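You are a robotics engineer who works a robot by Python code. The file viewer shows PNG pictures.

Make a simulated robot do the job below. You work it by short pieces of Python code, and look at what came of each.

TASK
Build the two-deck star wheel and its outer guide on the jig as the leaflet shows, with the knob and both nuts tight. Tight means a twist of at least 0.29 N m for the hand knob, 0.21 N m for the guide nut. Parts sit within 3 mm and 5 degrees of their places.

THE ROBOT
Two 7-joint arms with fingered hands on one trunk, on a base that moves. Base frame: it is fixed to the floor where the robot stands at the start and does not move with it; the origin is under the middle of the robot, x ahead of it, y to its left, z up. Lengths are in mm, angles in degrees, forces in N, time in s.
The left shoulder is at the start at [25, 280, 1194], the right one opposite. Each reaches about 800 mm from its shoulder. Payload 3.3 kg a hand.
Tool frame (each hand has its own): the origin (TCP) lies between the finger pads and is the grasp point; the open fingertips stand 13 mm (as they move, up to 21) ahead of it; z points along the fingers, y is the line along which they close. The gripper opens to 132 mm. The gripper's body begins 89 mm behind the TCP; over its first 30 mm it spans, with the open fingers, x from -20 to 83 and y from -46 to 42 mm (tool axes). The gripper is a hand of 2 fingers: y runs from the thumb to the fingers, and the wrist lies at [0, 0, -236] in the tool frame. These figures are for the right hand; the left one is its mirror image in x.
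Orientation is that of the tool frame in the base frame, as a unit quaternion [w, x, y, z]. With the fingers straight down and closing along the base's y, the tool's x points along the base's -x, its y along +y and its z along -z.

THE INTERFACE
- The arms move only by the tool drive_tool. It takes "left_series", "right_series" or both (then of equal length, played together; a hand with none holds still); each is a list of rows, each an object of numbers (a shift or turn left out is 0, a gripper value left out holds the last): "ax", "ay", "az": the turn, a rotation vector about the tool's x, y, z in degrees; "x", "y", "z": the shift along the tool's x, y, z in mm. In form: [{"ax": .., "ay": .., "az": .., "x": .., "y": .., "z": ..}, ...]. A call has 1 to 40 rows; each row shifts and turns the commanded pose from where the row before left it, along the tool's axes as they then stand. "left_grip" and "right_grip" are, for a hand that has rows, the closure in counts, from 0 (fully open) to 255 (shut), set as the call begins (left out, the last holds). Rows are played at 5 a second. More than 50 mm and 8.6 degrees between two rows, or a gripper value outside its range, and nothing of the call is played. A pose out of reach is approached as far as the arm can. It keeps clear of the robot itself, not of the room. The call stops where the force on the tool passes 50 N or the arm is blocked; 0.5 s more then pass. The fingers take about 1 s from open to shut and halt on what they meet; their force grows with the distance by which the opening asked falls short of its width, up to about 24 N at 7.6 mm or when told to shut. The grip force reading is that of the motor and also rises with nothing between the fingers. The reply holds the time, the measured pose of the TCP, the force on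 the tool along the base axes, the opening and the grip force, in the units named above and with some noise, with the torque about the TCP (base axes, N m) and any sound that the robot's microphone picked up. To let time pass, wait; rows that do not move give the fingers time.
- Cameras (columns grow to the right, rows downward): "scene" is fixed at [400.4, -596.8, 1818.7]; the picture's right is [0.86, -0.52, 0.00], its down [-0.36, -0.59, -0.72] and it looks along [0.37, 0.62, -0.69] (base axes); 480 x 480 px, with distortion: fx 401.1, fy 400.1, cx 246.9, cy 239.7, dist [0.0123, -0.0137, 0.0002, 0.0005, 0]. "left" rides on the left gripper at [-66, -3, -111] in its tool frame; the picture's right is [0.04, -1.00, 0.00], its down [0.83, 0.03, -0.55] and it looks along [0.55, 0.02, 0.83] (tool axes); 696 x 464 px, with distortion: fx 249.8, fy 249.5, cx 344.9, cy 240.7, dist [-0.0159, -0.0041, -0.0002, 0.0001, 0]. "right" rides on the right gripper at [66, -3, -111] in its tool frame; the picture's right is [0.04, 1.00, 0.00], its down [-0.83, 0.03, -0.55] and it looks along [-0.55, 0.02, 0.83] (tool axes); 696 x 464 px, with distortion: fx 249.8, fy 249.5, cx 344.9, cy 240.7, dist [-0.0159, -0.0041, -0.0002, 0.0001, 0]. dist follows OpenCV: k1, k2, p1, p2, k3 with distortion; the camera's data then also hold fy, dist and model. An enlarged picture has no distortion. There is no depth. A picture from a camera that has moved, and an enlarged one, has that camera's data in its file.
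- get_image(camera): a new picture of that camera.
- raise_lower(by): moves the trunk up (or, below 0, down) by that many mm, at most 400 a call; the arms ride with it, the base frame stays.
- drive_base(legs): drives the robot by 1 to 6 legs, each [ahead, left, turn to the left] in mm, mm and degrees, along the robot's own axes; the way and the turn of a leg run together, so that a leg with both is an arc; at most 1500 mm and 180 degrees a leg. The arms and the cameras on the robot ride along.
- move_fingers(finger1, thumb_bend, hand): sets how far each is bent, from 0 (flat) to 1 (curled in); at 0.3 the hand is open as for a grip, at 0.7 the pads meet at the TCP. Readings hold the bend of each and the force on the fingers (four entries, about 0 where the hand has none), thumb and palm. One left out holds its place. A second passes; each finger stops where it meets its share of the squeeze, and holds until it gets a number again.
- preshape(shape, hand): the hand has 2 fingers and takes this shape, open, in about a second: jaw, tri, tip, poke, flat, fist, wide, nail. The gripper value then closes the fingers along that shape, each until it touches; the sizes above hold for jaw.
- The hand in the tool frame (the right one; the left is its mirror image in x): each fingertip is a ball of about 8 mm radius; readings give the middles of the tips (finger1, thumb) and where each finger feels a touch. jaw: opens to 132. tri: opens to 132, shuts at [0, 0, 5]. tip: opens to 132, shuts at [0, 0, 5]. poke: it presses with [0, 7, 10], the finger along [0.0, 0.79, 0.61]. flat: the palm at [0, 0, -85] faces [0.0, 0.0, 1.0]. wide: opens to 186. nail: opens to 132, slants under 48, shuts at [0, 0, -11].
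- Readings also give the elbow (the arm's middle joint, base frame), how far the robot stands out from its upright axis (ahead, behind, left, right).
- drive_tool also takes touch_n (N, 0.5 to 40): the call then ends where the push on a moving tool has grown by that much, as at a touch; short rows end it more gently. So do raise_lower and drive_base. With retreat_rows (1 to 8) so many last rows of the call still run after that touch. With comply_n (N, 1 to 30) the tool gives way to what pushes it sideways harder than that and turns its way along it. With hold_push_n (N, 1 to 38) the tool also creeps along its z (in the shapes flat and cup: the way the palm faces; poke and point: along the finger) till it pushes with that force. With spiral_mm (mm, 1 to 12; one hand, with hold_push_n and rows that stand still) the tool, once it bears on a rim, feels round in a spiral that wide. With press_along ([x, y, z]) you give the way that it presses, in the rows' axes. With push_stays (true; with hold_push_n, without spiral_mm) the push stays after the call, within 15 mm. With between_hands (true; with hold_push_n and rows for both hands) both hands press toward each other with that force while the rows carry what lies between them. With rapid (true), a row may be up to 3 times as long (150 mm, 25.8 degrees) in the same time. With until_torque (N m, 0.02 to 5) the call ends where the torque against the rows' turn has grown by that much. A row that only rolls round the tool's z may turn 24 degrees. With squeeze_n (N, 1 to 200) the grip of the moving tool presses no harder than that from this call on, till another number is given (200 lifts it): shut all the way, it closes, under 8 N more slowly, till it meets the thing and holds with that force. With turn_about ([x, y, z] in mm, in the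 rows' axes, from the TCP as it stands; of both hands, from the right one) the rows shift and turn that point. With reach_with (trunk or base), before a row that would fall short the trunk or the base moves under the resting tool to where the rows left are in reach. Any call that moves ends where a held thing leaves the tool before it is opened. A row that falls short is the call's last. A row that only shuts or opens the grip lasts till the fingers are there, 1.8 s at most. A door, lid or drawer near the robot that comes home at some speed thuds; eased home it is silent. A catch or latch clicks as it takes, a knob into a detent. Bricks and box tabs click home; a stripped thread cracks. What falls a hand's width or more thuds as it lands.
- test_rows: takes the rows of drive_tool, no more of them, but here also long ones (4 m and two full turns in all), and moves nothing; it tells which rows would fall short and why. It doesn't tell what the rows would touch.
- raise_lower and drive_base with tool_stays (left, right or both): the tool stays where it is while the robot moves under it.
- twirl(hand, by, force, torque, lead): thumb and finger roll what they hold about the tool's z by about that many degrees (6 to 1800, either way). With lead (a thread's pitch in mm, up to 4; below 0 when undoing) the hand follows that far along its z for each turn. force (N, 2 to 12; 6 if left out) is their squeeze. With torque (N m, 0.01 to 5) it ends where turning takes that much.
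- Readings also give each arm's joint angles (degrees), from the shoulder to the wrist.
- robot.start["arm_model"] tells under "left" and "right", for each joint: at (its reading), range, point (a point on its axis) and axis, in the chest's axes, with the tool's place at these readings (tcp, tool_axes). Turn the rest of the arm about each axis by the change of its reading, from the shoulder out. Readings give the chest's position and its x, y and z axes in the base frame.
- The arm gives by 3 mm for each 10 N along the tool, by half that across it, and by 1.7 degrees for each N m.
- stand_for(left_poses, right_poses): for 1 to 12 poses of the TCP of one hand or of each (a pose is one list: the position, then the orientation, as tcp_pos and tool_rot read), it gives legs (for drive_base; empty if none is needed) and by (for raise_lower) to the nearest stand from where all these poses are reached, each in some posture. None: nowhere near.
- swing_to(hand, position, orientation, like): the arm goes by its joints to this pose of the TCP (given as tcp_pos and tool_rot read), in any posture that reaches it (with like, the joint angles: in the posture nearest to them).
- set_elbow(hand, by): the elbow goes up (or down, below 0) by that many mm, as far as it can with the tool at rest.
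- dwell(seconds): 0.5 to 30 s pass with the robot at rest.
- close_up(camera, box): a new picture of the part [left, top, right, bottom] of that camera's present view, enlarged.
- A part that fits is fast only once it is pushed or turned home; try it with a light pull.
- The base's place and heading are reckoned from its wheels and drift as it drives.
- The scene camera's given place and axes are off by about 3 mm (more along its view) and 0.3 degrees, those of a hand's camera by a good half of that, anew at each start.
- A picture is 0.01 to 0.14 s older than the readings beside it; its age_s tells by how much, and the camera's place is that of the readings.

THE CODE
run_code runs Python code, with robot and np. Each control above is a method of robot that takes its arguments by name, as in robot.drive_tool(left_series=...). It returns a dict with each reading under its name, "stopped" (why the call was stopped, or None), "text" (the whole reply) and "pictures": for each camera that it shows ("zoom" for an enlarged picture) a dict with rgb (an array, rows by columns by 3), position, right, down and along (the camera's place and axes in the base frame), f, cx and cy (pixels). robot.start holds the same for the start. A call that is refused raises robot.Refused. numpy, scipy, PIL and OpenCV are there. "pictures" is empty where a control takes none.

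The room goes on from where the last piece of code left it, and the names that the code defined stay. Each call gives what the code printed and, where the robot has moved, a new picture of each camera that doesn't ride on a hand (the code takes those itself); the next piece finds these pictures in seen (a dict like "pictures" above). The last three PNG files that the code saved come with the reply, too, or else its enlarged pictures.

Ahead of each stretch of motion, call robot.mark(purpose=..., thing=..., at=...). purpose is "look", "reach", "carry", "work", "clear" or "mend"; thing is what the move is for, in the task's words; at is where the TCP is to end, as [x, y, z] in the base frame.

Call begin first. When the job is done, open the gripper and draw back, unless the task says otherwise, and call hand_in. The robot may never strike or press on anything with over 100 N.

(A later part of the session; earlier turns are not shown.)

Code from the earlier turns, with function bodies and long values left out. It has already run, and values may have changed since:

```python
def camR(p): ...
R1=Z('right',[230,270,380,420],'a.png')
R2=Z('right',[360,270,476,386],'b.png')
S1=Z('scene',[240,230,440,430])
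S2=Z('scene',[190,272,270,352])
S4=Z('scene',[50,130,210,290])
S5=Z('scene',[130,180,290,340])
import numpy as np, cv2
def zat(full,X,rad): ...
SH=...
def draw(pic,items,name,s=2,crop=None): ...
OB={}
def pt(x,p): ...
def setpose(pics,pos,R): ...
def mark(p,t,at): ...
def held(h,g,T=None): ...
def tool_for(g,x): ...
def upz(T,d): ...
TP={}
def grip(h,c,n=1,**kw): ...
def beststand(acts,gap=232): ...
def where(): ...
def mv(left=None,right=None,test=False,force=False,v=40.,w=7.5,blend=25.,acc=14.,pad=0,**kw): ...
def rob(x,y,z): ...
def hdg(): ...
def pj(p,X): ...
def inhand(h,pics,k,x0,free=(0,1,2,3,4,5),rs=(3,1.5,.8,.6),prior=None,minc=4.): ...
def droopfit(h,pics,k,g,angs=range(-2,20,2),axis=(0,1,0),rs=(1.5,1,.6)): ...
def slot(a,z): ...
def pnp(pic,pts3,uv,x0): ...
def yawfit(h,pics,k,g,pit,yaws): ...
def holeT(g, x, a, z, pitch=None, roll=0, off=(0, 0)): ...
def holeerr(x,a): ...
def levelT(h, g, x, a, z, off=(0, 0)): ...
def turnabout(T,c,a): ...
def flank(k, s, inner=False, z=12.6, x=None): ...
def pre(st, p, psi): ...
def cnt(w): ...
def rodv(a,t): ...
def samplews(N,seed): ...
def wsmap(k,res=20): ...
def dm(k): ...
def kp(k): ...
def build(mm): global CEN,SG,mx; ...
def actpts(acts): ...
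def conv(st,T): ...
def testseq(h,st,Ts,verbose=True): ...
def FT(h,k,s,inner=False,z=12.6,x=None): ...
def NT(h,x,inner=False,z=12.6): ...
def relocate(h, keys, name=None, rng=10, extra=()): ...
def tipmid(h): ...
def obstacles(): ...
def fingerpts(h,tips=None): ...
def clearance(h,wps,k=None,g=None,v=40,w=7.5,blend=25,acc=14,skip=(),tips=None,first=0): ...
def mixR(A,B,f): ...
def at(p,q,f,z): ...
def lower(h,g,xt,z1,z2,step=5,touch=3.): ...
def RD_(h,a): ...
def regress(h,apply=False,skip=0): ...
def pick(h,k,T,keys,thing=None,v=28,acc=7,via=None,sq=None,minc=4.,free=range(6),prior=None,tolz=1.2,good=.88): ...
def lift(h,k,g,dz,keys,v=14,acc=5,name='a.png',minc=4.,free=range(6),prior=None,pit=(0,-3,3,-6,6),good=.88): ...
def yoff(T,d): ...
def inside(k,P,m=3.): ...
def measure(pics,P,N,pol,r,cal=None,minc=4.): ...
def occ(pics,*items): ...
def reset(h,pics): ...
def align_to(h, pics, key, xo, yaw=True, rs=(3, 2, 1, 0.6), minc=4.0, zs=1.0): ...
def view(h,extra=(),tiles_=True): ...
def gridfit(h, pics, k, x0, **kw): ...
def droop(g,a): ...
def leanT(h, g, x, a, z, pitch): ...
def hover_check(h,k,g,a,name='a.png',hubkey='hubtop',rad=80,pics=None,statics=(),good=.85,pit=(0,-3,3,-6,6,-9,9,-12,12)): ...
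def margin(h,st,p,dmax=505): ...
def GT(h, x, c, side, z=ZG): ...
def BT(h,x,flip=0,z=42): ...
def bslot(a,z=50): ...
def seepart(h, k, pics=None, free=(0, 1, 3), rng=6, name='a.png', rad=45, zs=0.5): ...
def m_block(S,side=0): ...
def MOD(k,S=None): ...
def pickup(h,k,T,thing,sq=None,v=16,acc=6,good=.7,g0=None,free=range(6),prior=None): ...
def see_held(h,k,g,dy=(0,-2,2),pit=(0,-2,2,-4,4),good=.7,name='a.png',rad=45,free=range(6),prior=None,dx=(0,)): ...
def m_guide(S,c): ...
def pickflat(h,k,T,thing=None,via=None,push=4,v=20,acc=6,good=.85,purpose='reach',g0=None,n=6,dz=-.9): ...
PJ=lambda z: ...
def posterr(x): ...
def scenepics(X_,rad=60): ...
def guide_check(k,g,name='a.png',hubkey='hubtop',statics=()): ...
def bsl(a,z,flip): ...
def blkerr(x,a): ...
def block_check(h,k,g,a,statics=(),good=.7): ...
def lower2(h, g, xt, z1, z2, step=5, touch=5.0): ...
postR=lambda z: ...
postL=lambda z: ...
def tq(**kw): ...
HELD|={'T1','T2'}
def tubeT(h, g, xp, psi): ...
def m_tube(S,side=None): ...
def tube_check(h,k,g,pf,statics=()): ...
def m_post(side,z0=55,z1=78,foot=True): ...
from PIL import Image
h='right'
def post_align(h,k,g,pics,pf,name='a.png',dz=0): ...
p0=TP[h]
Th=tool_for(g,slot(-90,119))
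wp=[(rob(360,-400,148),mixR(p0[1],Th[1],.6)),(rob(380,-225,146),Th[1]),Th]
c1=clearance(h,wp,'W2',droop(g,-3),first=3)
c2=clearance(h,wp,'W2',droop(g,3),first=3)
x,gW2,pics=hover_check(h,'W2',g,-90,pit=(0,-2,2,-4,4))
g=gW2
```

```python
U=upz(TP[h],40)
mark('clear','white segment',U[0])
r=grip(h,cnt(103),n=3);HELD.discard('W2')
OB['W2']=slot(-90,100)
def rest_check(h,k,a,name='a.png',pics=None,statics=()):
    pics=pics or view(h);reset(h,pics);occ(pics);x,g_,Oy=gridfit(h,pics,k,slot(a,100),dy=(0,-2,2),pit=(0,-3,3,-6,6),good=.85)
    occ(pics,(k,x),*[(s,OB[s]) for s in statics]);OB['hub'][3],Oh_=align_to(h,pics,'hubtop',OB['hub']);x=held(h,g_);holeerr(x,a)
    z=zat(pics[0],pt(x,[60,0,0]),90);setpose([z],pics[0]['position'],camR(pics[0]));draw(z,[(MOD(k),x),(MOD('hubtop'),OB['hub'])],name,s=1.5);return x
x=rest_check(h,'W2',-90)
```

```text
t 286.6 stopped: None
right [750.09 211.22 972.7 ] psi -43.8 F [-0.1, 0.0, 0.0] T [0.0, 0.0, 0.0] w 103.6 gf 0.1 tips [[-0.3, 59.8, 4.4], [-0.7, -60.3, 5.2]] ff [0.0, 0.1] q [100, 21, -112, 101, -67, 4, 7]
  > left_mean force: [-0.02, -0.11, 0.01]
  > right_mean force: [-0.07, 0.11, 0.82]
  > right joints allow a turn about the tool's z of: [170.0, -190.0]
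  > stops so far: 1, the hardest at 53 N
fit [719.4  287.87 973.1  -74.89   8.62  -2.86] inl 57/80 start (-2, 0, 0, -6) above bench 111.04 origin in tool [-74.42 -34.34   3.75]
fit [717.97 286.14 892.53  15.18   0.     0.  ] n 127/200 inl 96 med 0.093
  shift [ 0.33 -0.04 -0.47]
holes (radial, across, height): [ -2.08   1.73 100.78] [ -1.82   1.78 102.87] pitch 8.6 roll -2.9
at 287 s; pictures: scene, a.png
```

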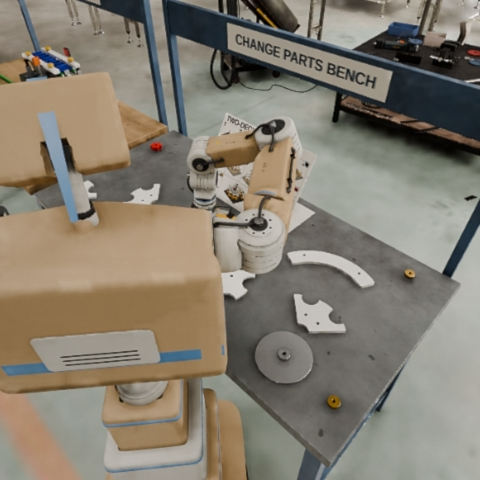

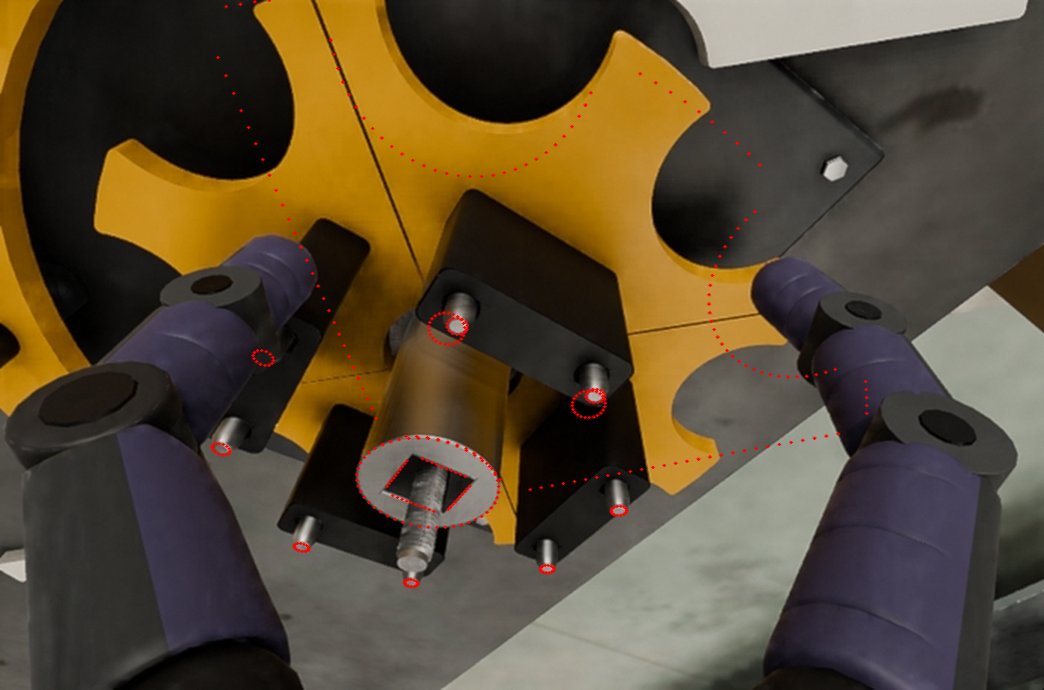

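```python
print(r['text'])
import glob,os
print([(f,os.path.getsize(f)) for f in glob.glob('*.png')])
pics=view(h);Image.fromarray(pics[0]['rgb']).resize((1392,928),Image.BICUBIC).save('a.png')
z=robot.close_up(camera='scene',box=[190,220,350,400])['pictures']['zoom'];Image.fromarray(z['rgb']).resize((z['rgb'].shape[1]*2,z['rgb'].shape[0]*2),Image.BICUBIC).save('b.png')
```

```text
t: 286.6
left_tcp_pos: [246.2, 431.6, 1001.3]
left_tool_rot: [0.0, 0.925, -0.381, 0.001]
left_force: [1.0, -0.5, 0.8]
left_mean force: [-0.02, -0.11, 0.01]
left_torque: [0.01, -0.01, 0.01]
left_gripper_width: 42.8
left_grip_force: 0.1
left_shape: jaw
left_bend: [0.57, 0.57]
left_finger forces: [0.0, 0.1, 0.0, 0.0, 0.0, 0.0]
left_fingertips: [[-0.3, 29.5, 4.6], [0.1, -29.9, 5.4]]
left_joint angles: [113.1, 51.9, -125.0, 106.1, -70.1, 8.7, -58.5]
left_elbow: [74.8, 337.4, 1373.3]
right_tcp_pos: [753.7, 214.4, 972.7]
right_tool_rot: [-0.013, 0.93, -0.366, -0.022]
right_force: [-0.1, 0.0, 0.0]
right_mean force: [-0.07, 0.11, 0.82]
right_torque: [0.0, 0.0, 0.0]
right_gripper_width: 103.6
right_grip_force: 0.1
right_shape: jaw
right_bend: [0.39, 0.38]
right_finger forces: [0.0, 0.1, 0.0, 0.0, 0.1, 0.0]
right_fingertips: [[-0.3, 59.8, 4.4], [-0.7, -60.3, 5.2]]
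right_joint angles: [99.9, 21.1, -112.4, 100.6, -66.9, 4.4, 6.9]
right_elbow: [888.8, 57.2, 1346.7]
right joints allow a turn about the tool's z of: [170.0, -190.0]
trunk travel left (down, up): [-593.0, 168.0]
robot x, y, heading: [439.0, -62.3, 65.4]
stands out: [463.0, 298.0, 571.0, 425.0]
chest position: [437.2, -56.9, 1311.1]
chest axes: [[0.421, 0.907, -0.0096], [-0.907, 0.421, -0.001], [0.0031, 0.0091, 1.0]]
stops so far: 1, the hardest at 53 N
[('leaf.png', 319099), ('a.png', 687451), ('c.png', 1164561), ('map.png', 1418848), ('left.png', 926420), ('b.png', 297799), ('right.png', 1010019)]
at 287 s; pictures: a.png, b.png
```

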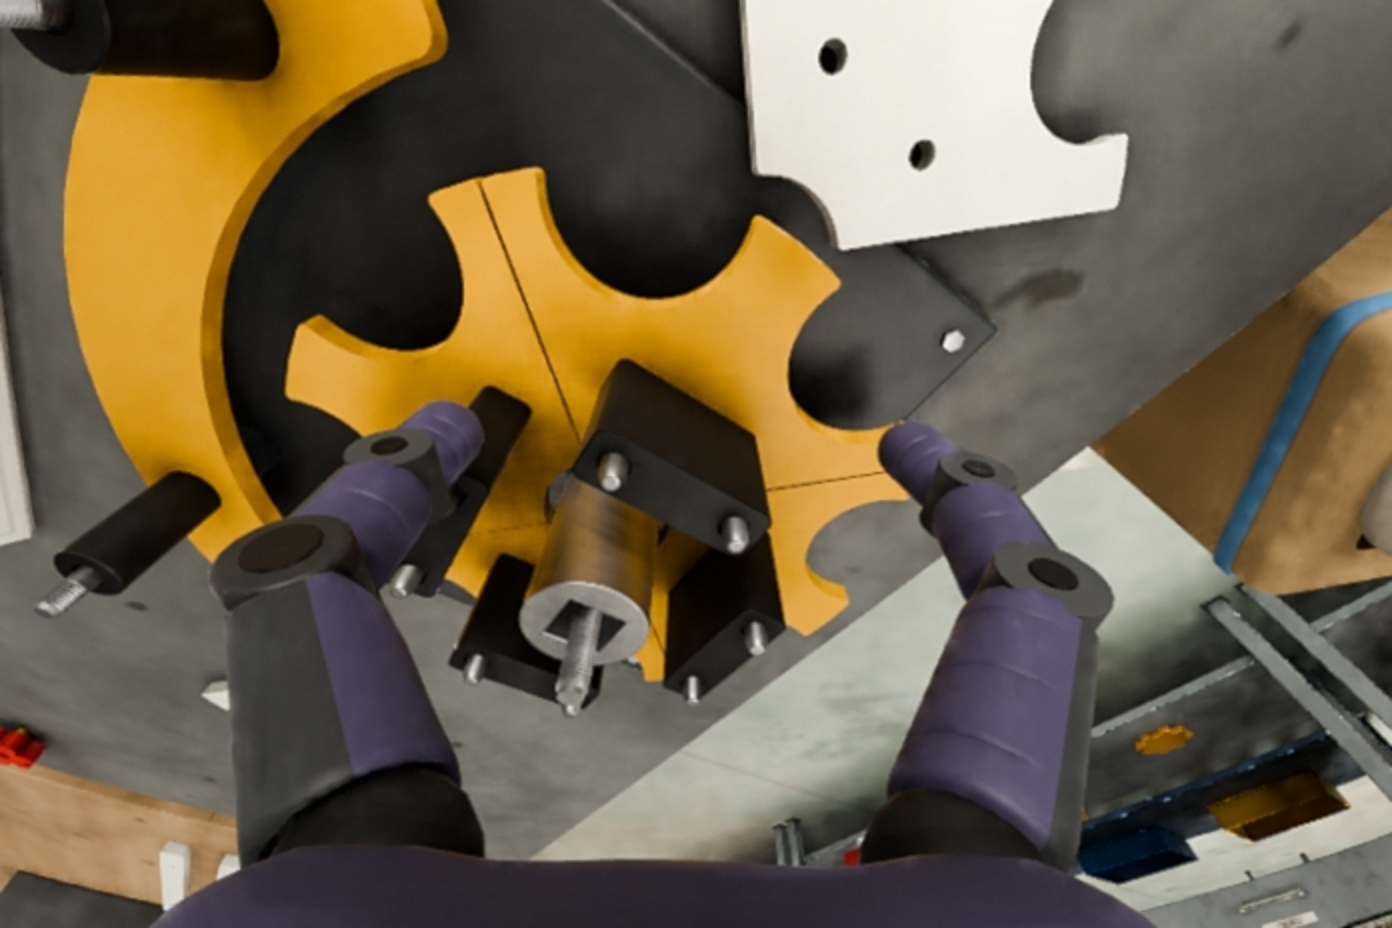

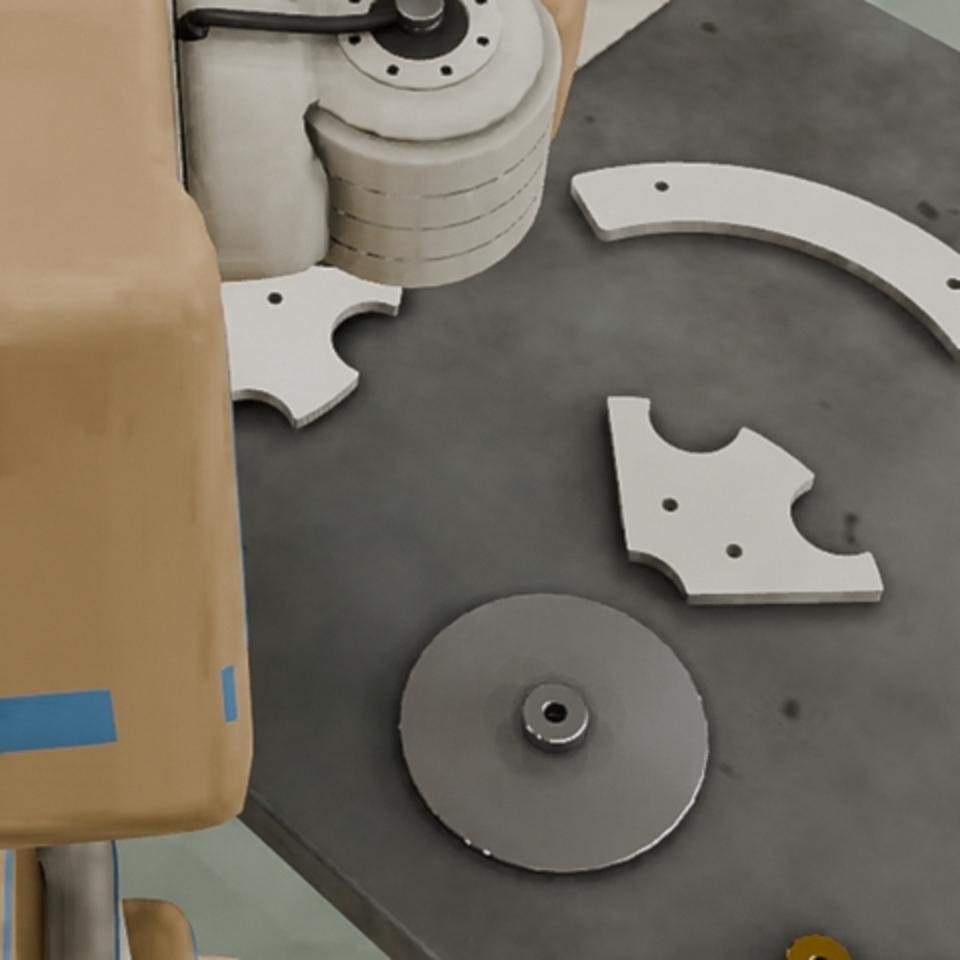

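View leaf.png

```text
The path leaf.png is not an absolute path, it should start with `/`. Maybe you meant /leaf.png?
```

```python
print(os.getcwd())
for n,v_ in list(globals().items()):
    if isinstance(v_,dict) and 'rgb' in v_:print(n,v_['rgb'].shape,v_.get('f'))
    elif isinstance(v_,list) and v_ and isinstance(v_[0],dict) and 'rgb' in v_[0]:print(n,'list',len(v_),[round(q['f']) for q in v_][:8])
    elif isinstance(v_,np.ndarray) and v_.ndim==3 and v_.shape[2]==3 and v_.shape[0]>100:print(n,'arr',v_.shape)
Image.open('leaf.png').save('a.png')
```

```text
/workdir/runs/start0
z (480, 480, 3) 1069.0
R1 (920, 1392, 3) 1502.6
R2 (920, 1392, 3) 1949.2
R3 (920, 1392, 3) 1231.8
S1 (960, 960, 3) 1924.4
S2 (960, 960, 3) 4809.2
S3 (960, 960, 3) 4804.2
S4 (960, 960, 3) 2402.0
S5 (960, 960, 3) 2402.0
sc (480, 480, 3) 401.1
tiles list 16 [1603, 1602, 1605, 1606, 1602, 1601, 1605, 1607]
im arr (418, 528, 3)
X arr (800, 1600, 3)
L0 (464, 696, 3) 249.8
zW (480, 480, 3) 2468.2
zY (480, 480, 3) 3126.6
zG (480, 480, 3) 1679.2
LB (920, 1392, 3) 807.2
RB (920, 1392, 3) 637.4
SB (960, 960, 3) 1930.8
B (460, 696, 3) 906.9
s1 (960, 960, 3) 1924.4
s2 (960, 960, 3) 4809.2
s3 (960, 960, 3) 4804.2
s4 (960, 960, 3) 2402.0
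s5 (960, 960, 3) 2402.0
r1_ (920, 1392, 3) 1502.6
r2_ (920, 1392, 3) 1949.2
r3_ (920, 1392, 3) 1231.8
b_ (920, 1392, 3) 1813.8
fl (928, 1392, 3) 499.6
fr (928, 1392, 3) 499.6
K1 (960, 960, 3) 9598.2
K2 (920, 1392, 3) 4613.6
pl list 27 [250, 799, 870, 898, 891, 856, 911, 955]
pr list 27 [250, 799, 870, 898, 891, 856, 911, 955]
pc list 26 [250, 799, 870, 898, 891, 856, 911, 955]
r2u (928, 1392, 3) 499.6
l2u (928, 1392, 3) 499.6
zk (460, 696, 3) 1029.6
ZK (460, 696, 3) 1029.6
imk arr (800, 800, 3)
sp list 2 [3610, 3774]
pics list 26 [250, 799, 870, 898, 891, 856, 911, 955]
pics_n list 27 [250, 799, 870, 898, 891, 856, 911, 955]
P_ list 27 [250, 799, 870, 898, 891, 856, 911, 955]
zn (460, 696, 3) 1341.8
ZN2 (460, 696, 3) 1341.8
at 287 s; pictures: a.png
```

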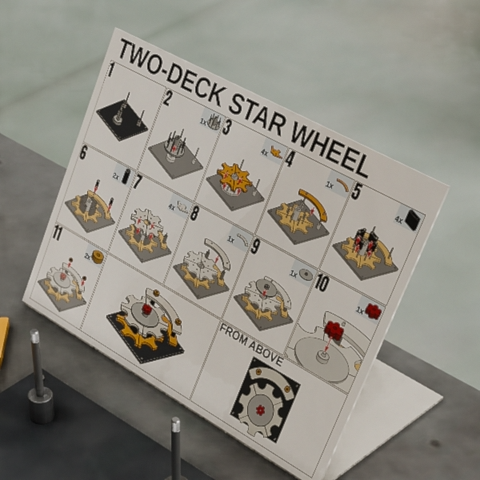

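```python
Image.fromarray(S4['rgb']).save('a.png');Image.fromarray(S5['rgb']).save('b.png');Image.fromarray(S2['rgb']).save('c.png')
```

```text
at 287 s; pictures: a.png, b.png, c.png
```

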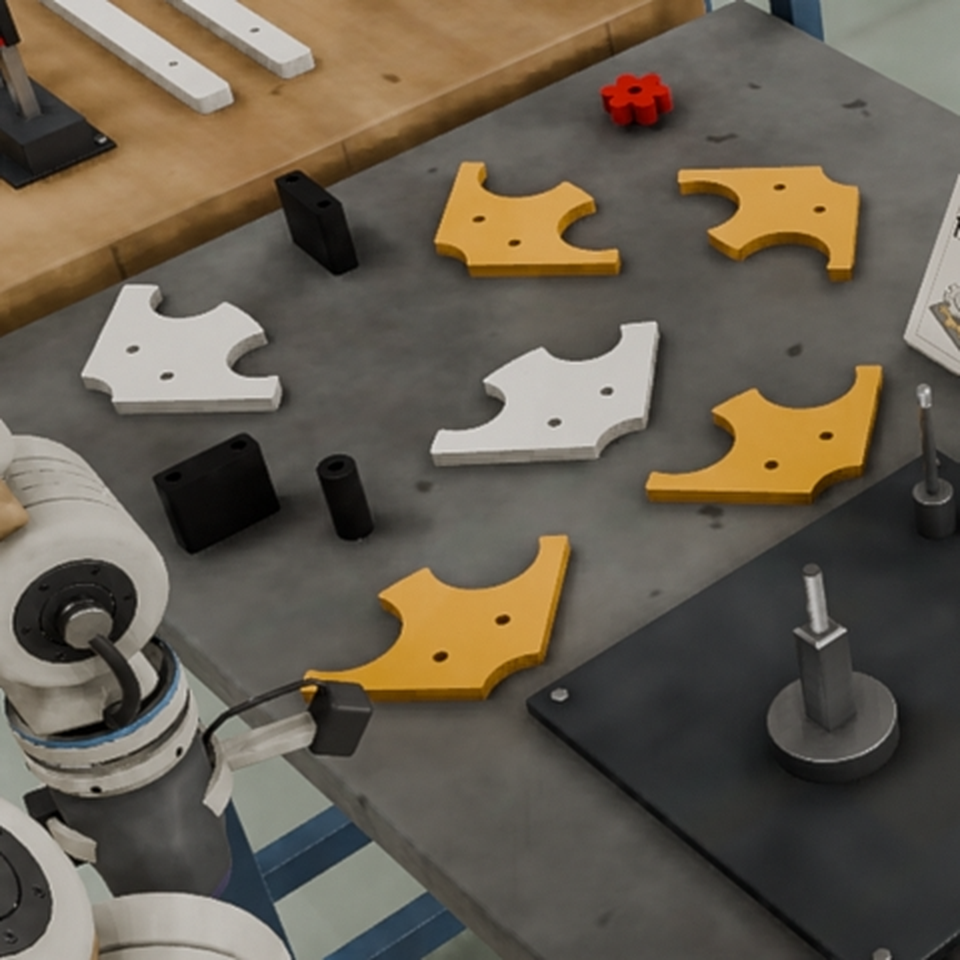

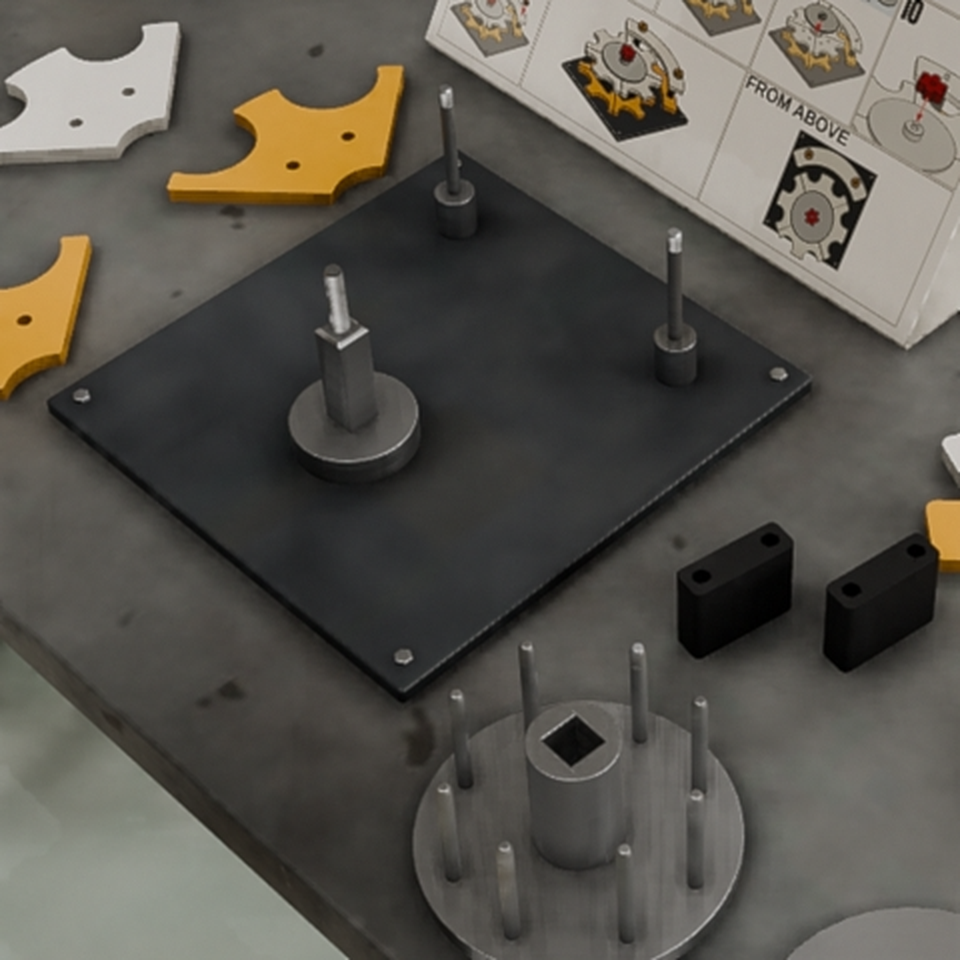

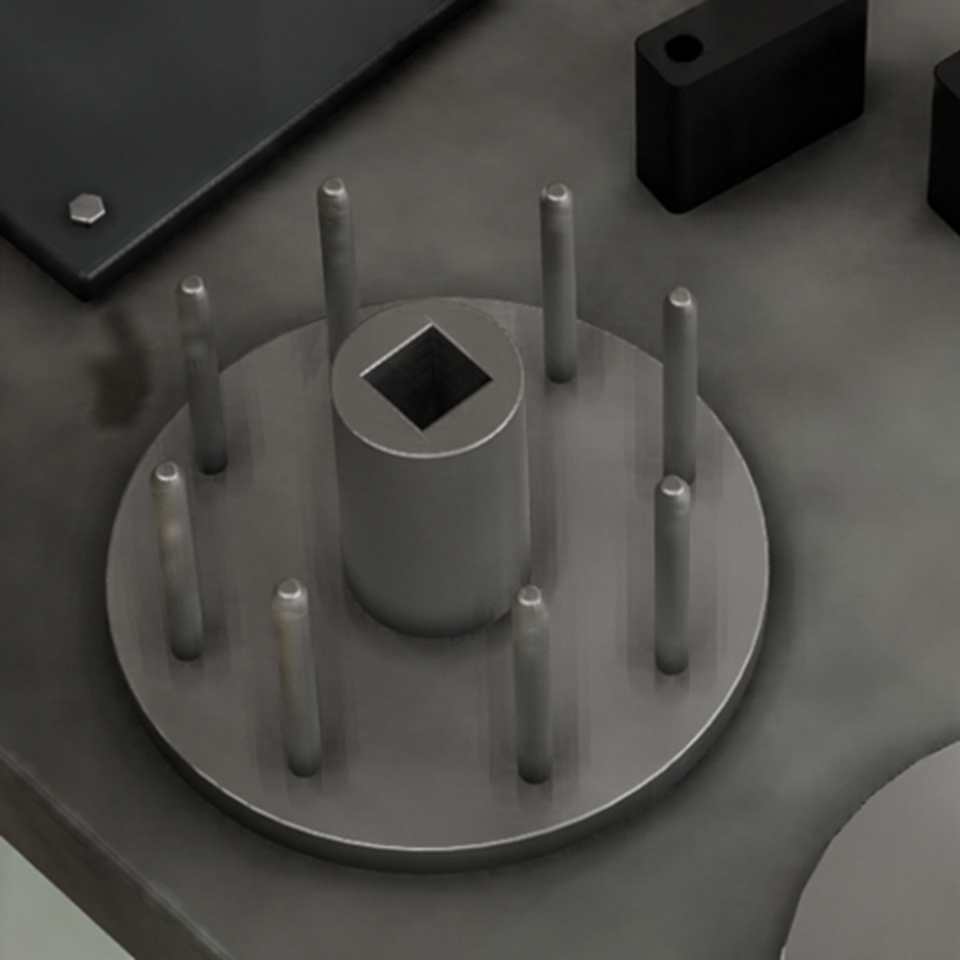

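```python
Image.fromarray(S1['rgb']).save('a.png');Image.fromarray(R1['rgb']).save('b.png');Image.fromarray(R2['rgb']).save('c.png')
```

```text
at 287 s; pictures: a.png, b.png, c.png
```

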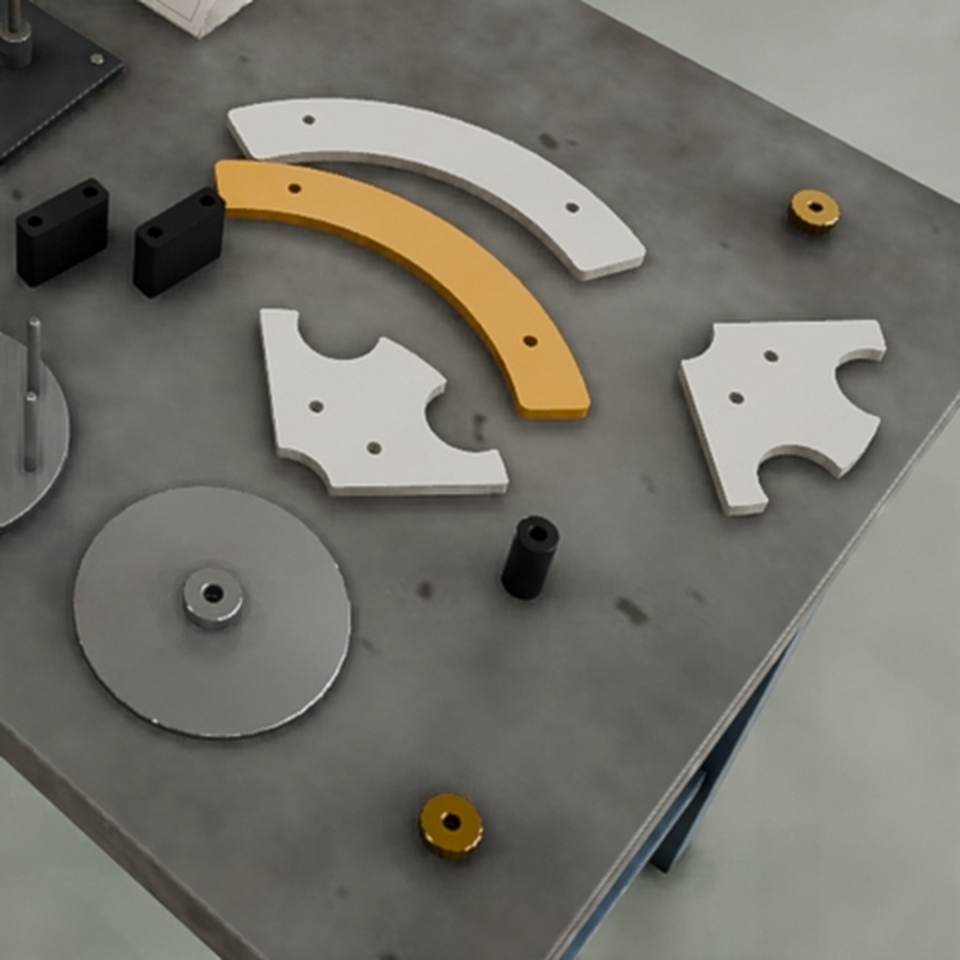

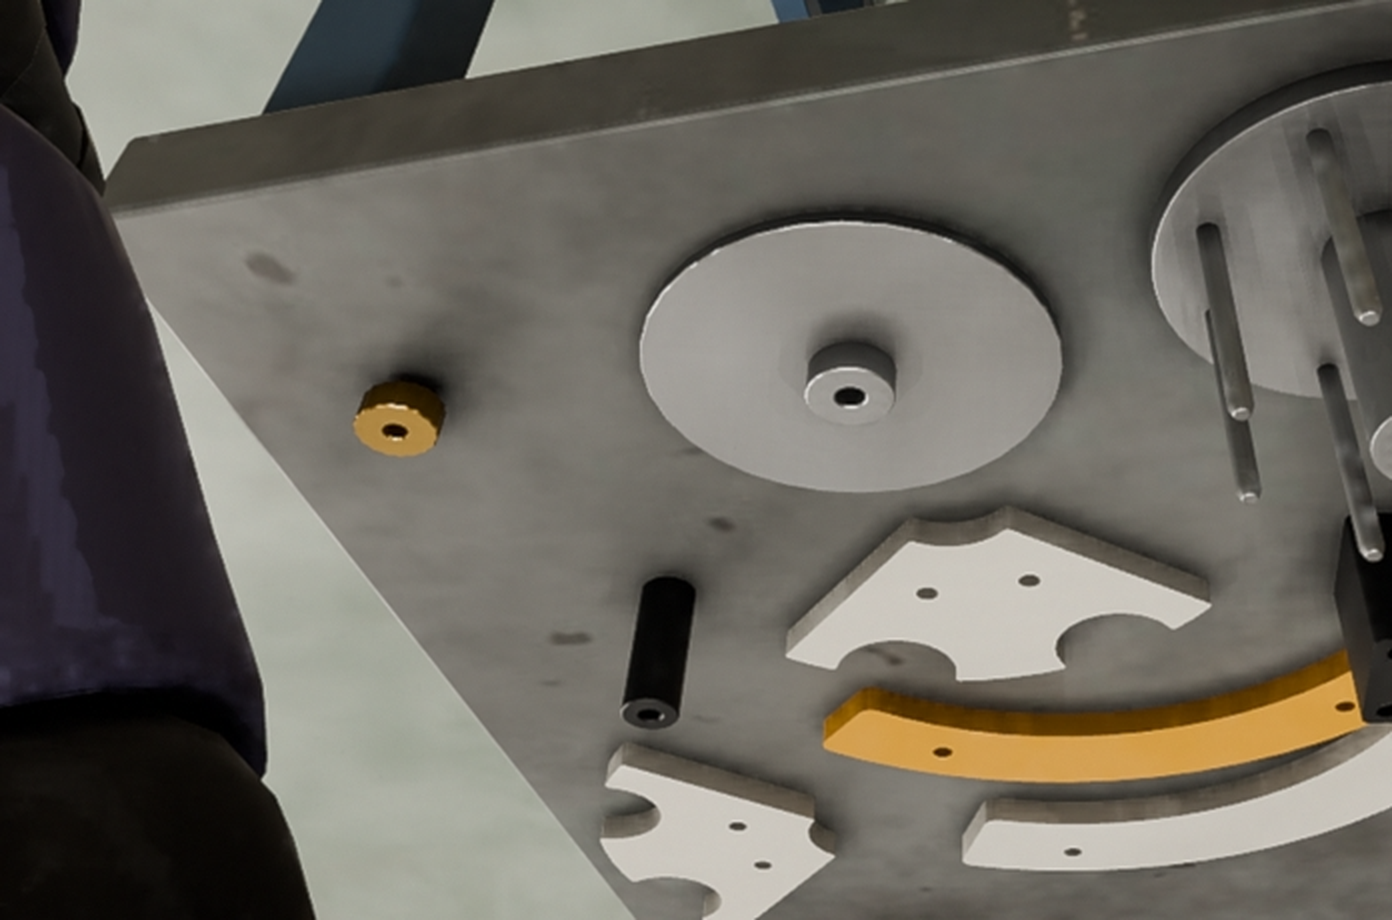

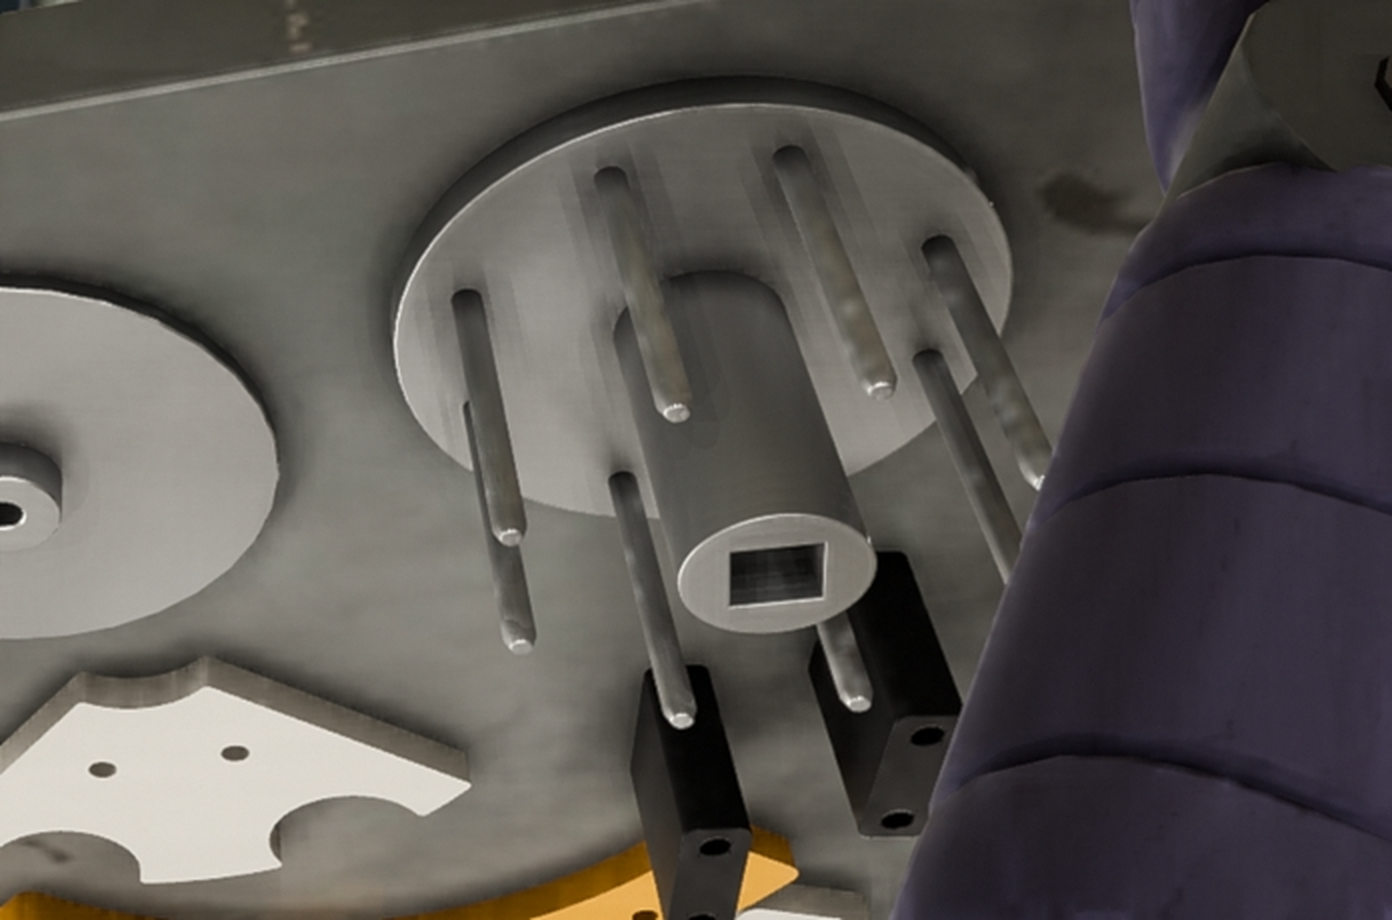

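```python
pics=view(h);reset(h,pics);OB['hub'][3],Oh_=align_to(h,pics,'hubtop',OB['hub'])
def zz(p,rad):
    z=zat(pics[0],p,rad);setpose([z],pics[0]['position'],camR(pics[0]));return z
z1=zz(pt(slot(-90,100),[58,0,2]),28);z2=zz(pt(slot(180,100),[58,0,2]),26);z3=zz(pt(slot(90,100),[58,0,2]),26)
for z,n in((z1,'a'),(z2,'b'),(z3,'c')):Image.fromarray(z['rgb']).resize((1392,920),Image.BICUBIC).save(n+'.png')
```

```text
fit [718.11 285.9  892.69  15.11   0.     0.  ] n 160/200 inl 107 med 0.147
  shift [ 0.19  0.2  -0.63]
at 287 s; pictures: a.png, b.png, c.png
```

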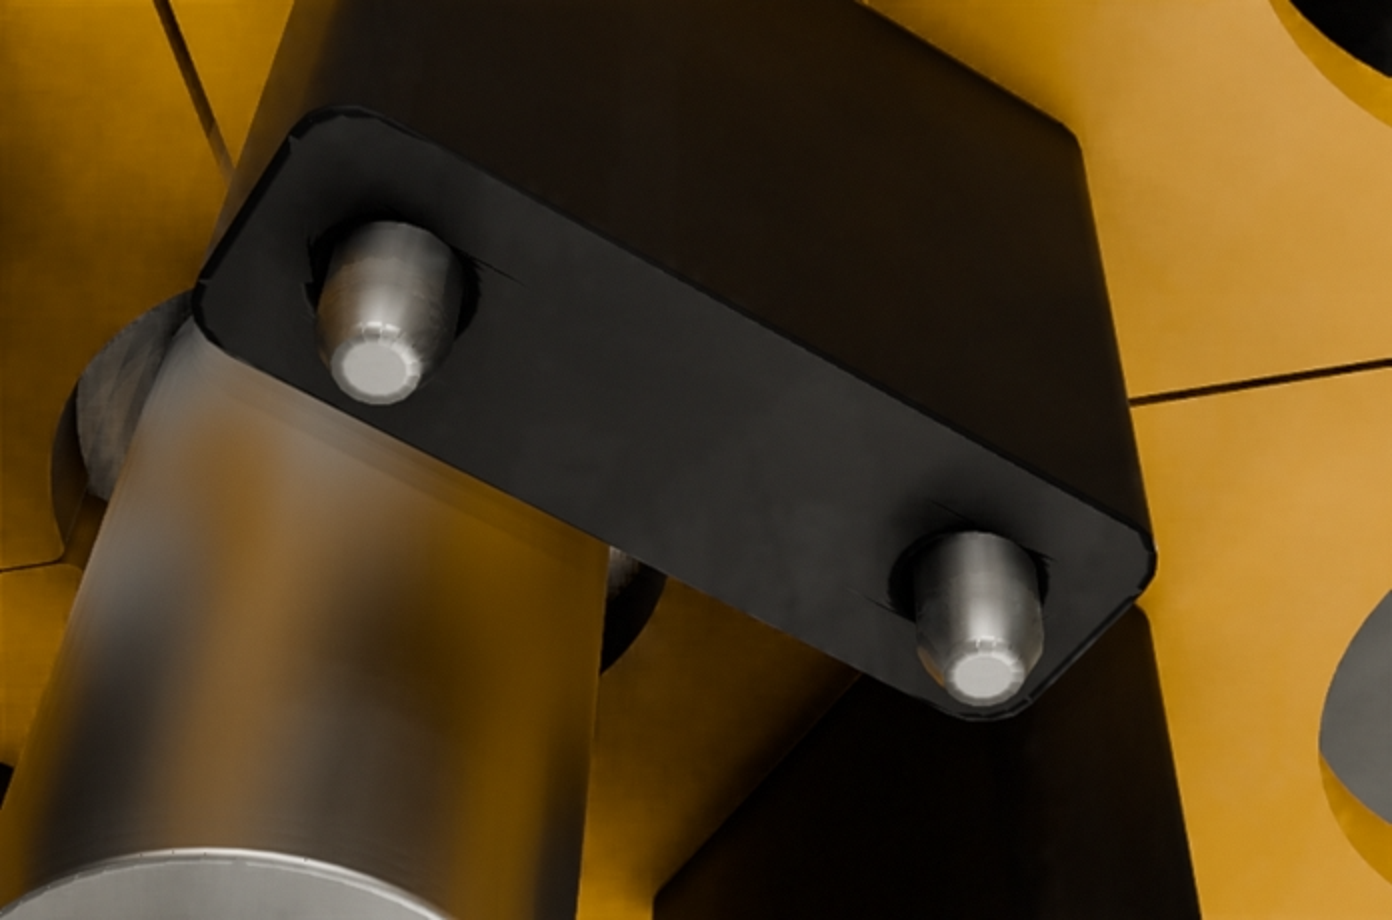

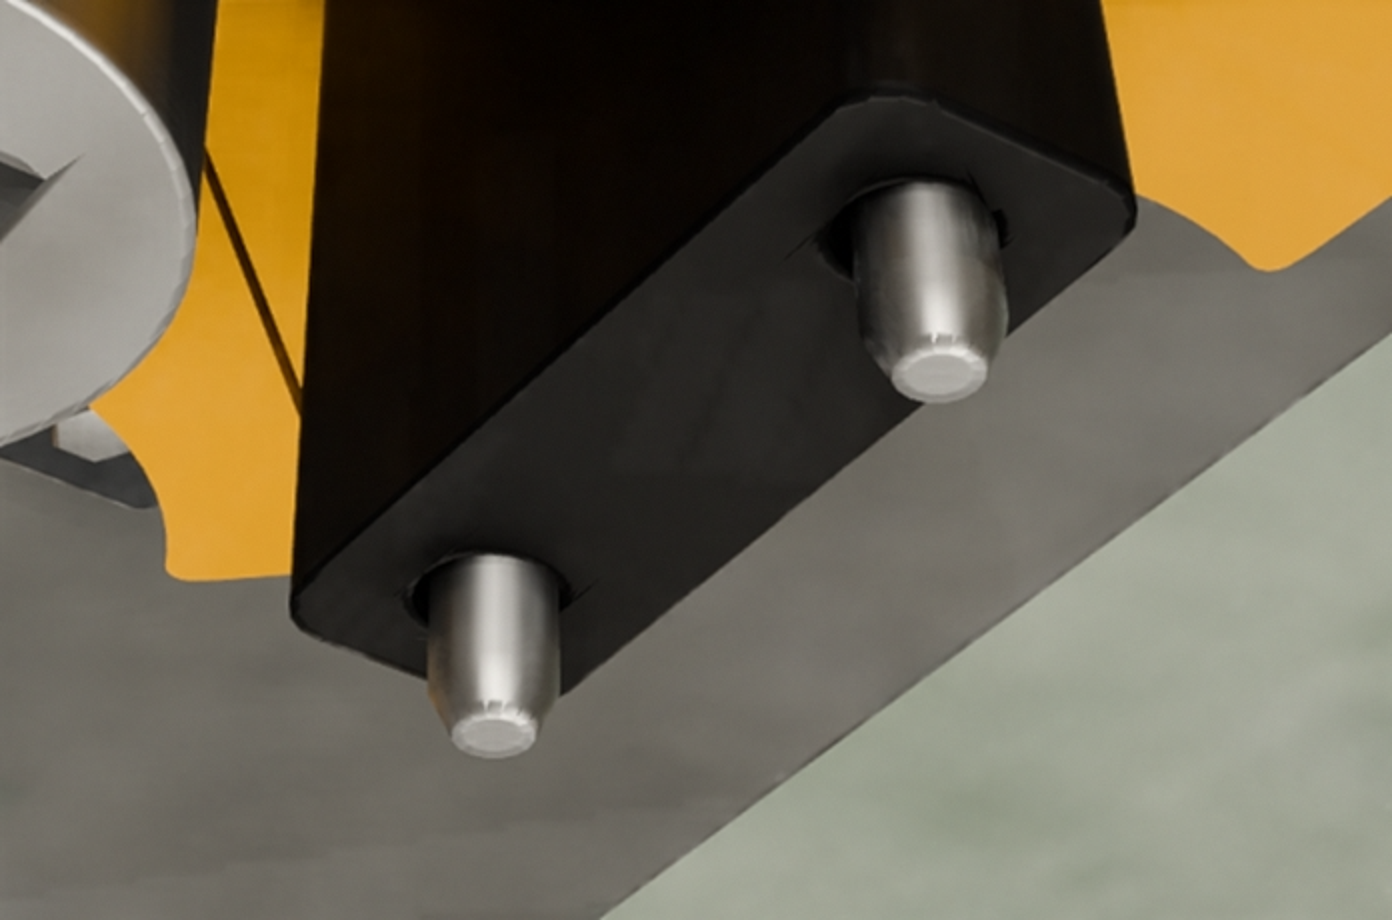

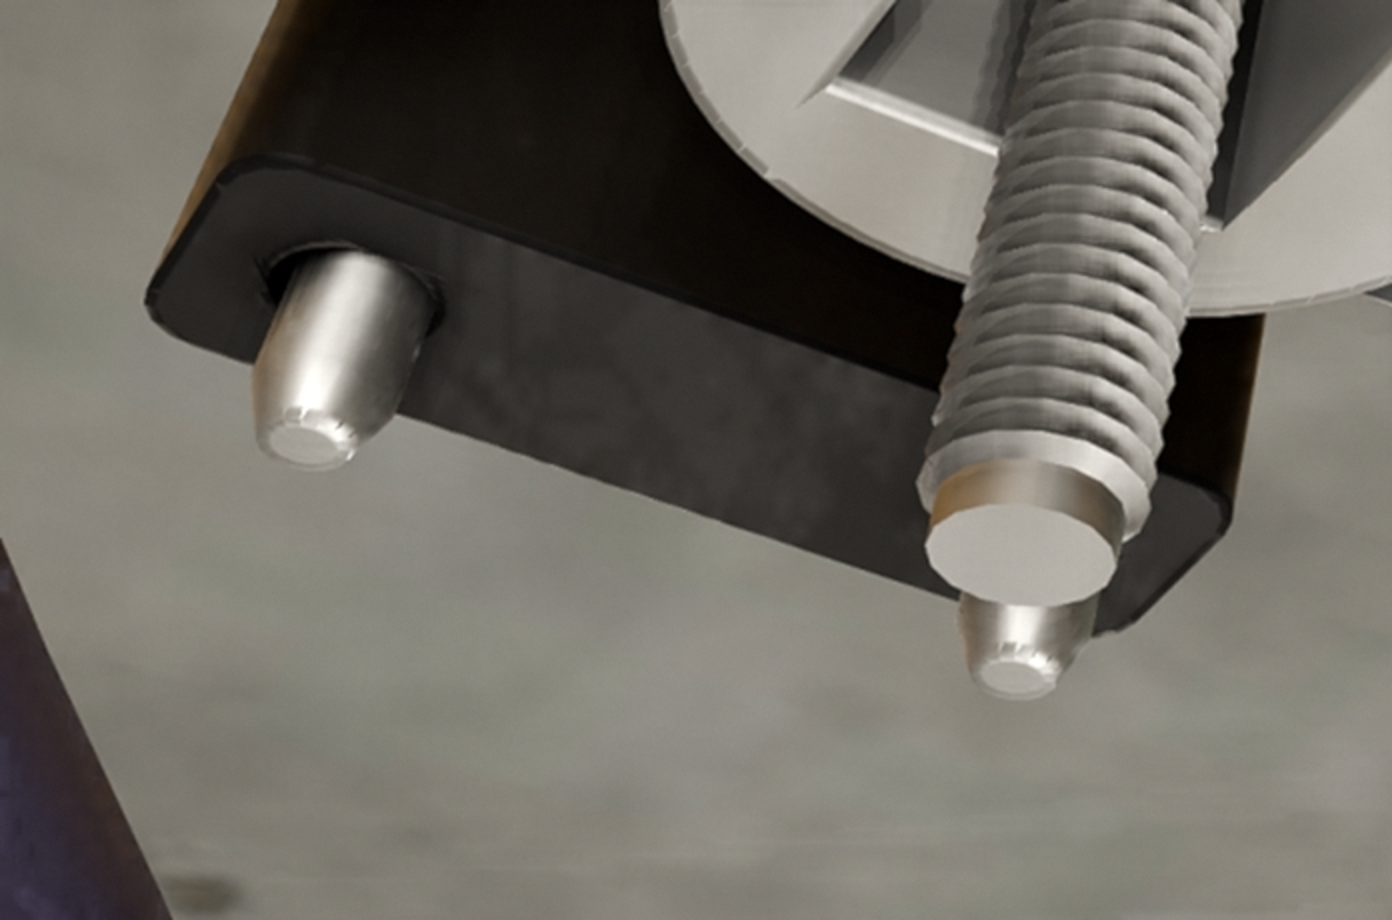

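```python
import cv2
def proj_(z,P):
    R=np.array([z['right'],z['down'],z['along']]);q=(np.atleast_2d(P)-z['position'])@R.T;return q[:,:2]/q[:,2:]*z['f']+[z['cx'],z['cy']]
outs=[]
for a,s in((180,1),(180,-1),(90,1),(-90,1)):
    c=pt(slot(a,100),[SH['hx'],s*SH['hy'],0]);z=zz(c+[0,0,4],9)
    d=z['position']-c;d[2]=0;d/=np.linalg.norm(d);t=np.array([-d[1],d[0],0])
    ys=np.arange(-7,7,.025);zs=np.arange(14,-5,-.025);P=c+ys[None,:,None]*t+zs[:,None,None]*np.array([0,0,1.])
    q=proj_(z,P.reshape(-1,3)).reshape(len(zs),len(ys),2).astype(np.float32);im=cv2.remap(z['rgb'],q[...,0],q[...,1],cv2.INTER_CUBIC).copy()
    im=(255*(im/255.)**.6).astype(np.uint8)
    for zq in range(0,11,2):cv2.line(im,(0,int((14-zq)/.025)),(60,int((14-zq)/.025)),(255,0,0),1);cv2.putText(im,str(zq),(2,int((14-zq)/.025)-3),0,.5,(255,0,0))
    for yq in(-4,4):cv2.line(im,(int((yq+7)/.025),0),(int((yq+7)/.025),760),(0,255,0),1)
    outs.append(im);print(a,s,np.degrees(np.arctan2(np.linalg.norm((z['position']-c)[:2]),(z['position']-c)[2])))
Image.fromarray(np.hstack(outs[:3])).save('a.png')
xs=np.arange(0,135,.1);X_,Y_=np.meshgrid(xs,np.arange(-100,100,.1));Rr=np.hypot(X_,Y_)
m=(Rr<130)&(Rr>27.9)&(np.abs(Y_)<X_-.66)
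for s in(1,-1):m&=(np.hypot(X_-115.5,Y_-s*47.84)>25.9)&(np.hypot(X_-58.27,Y_-s*21.2)>4.4)
print('area',m.sum()*.01,'com x',X_[m].mean(),'var',X_[m].var())
```

```text
180 1 53.14865817584126
180 -1 58.31841404523344
90 1 60.453698524414996
-90 1 35.34183798591499
area 9912.92 com x 74.75198216065499 var 607.8027726797478
at 287 s; pictures: a.png
```

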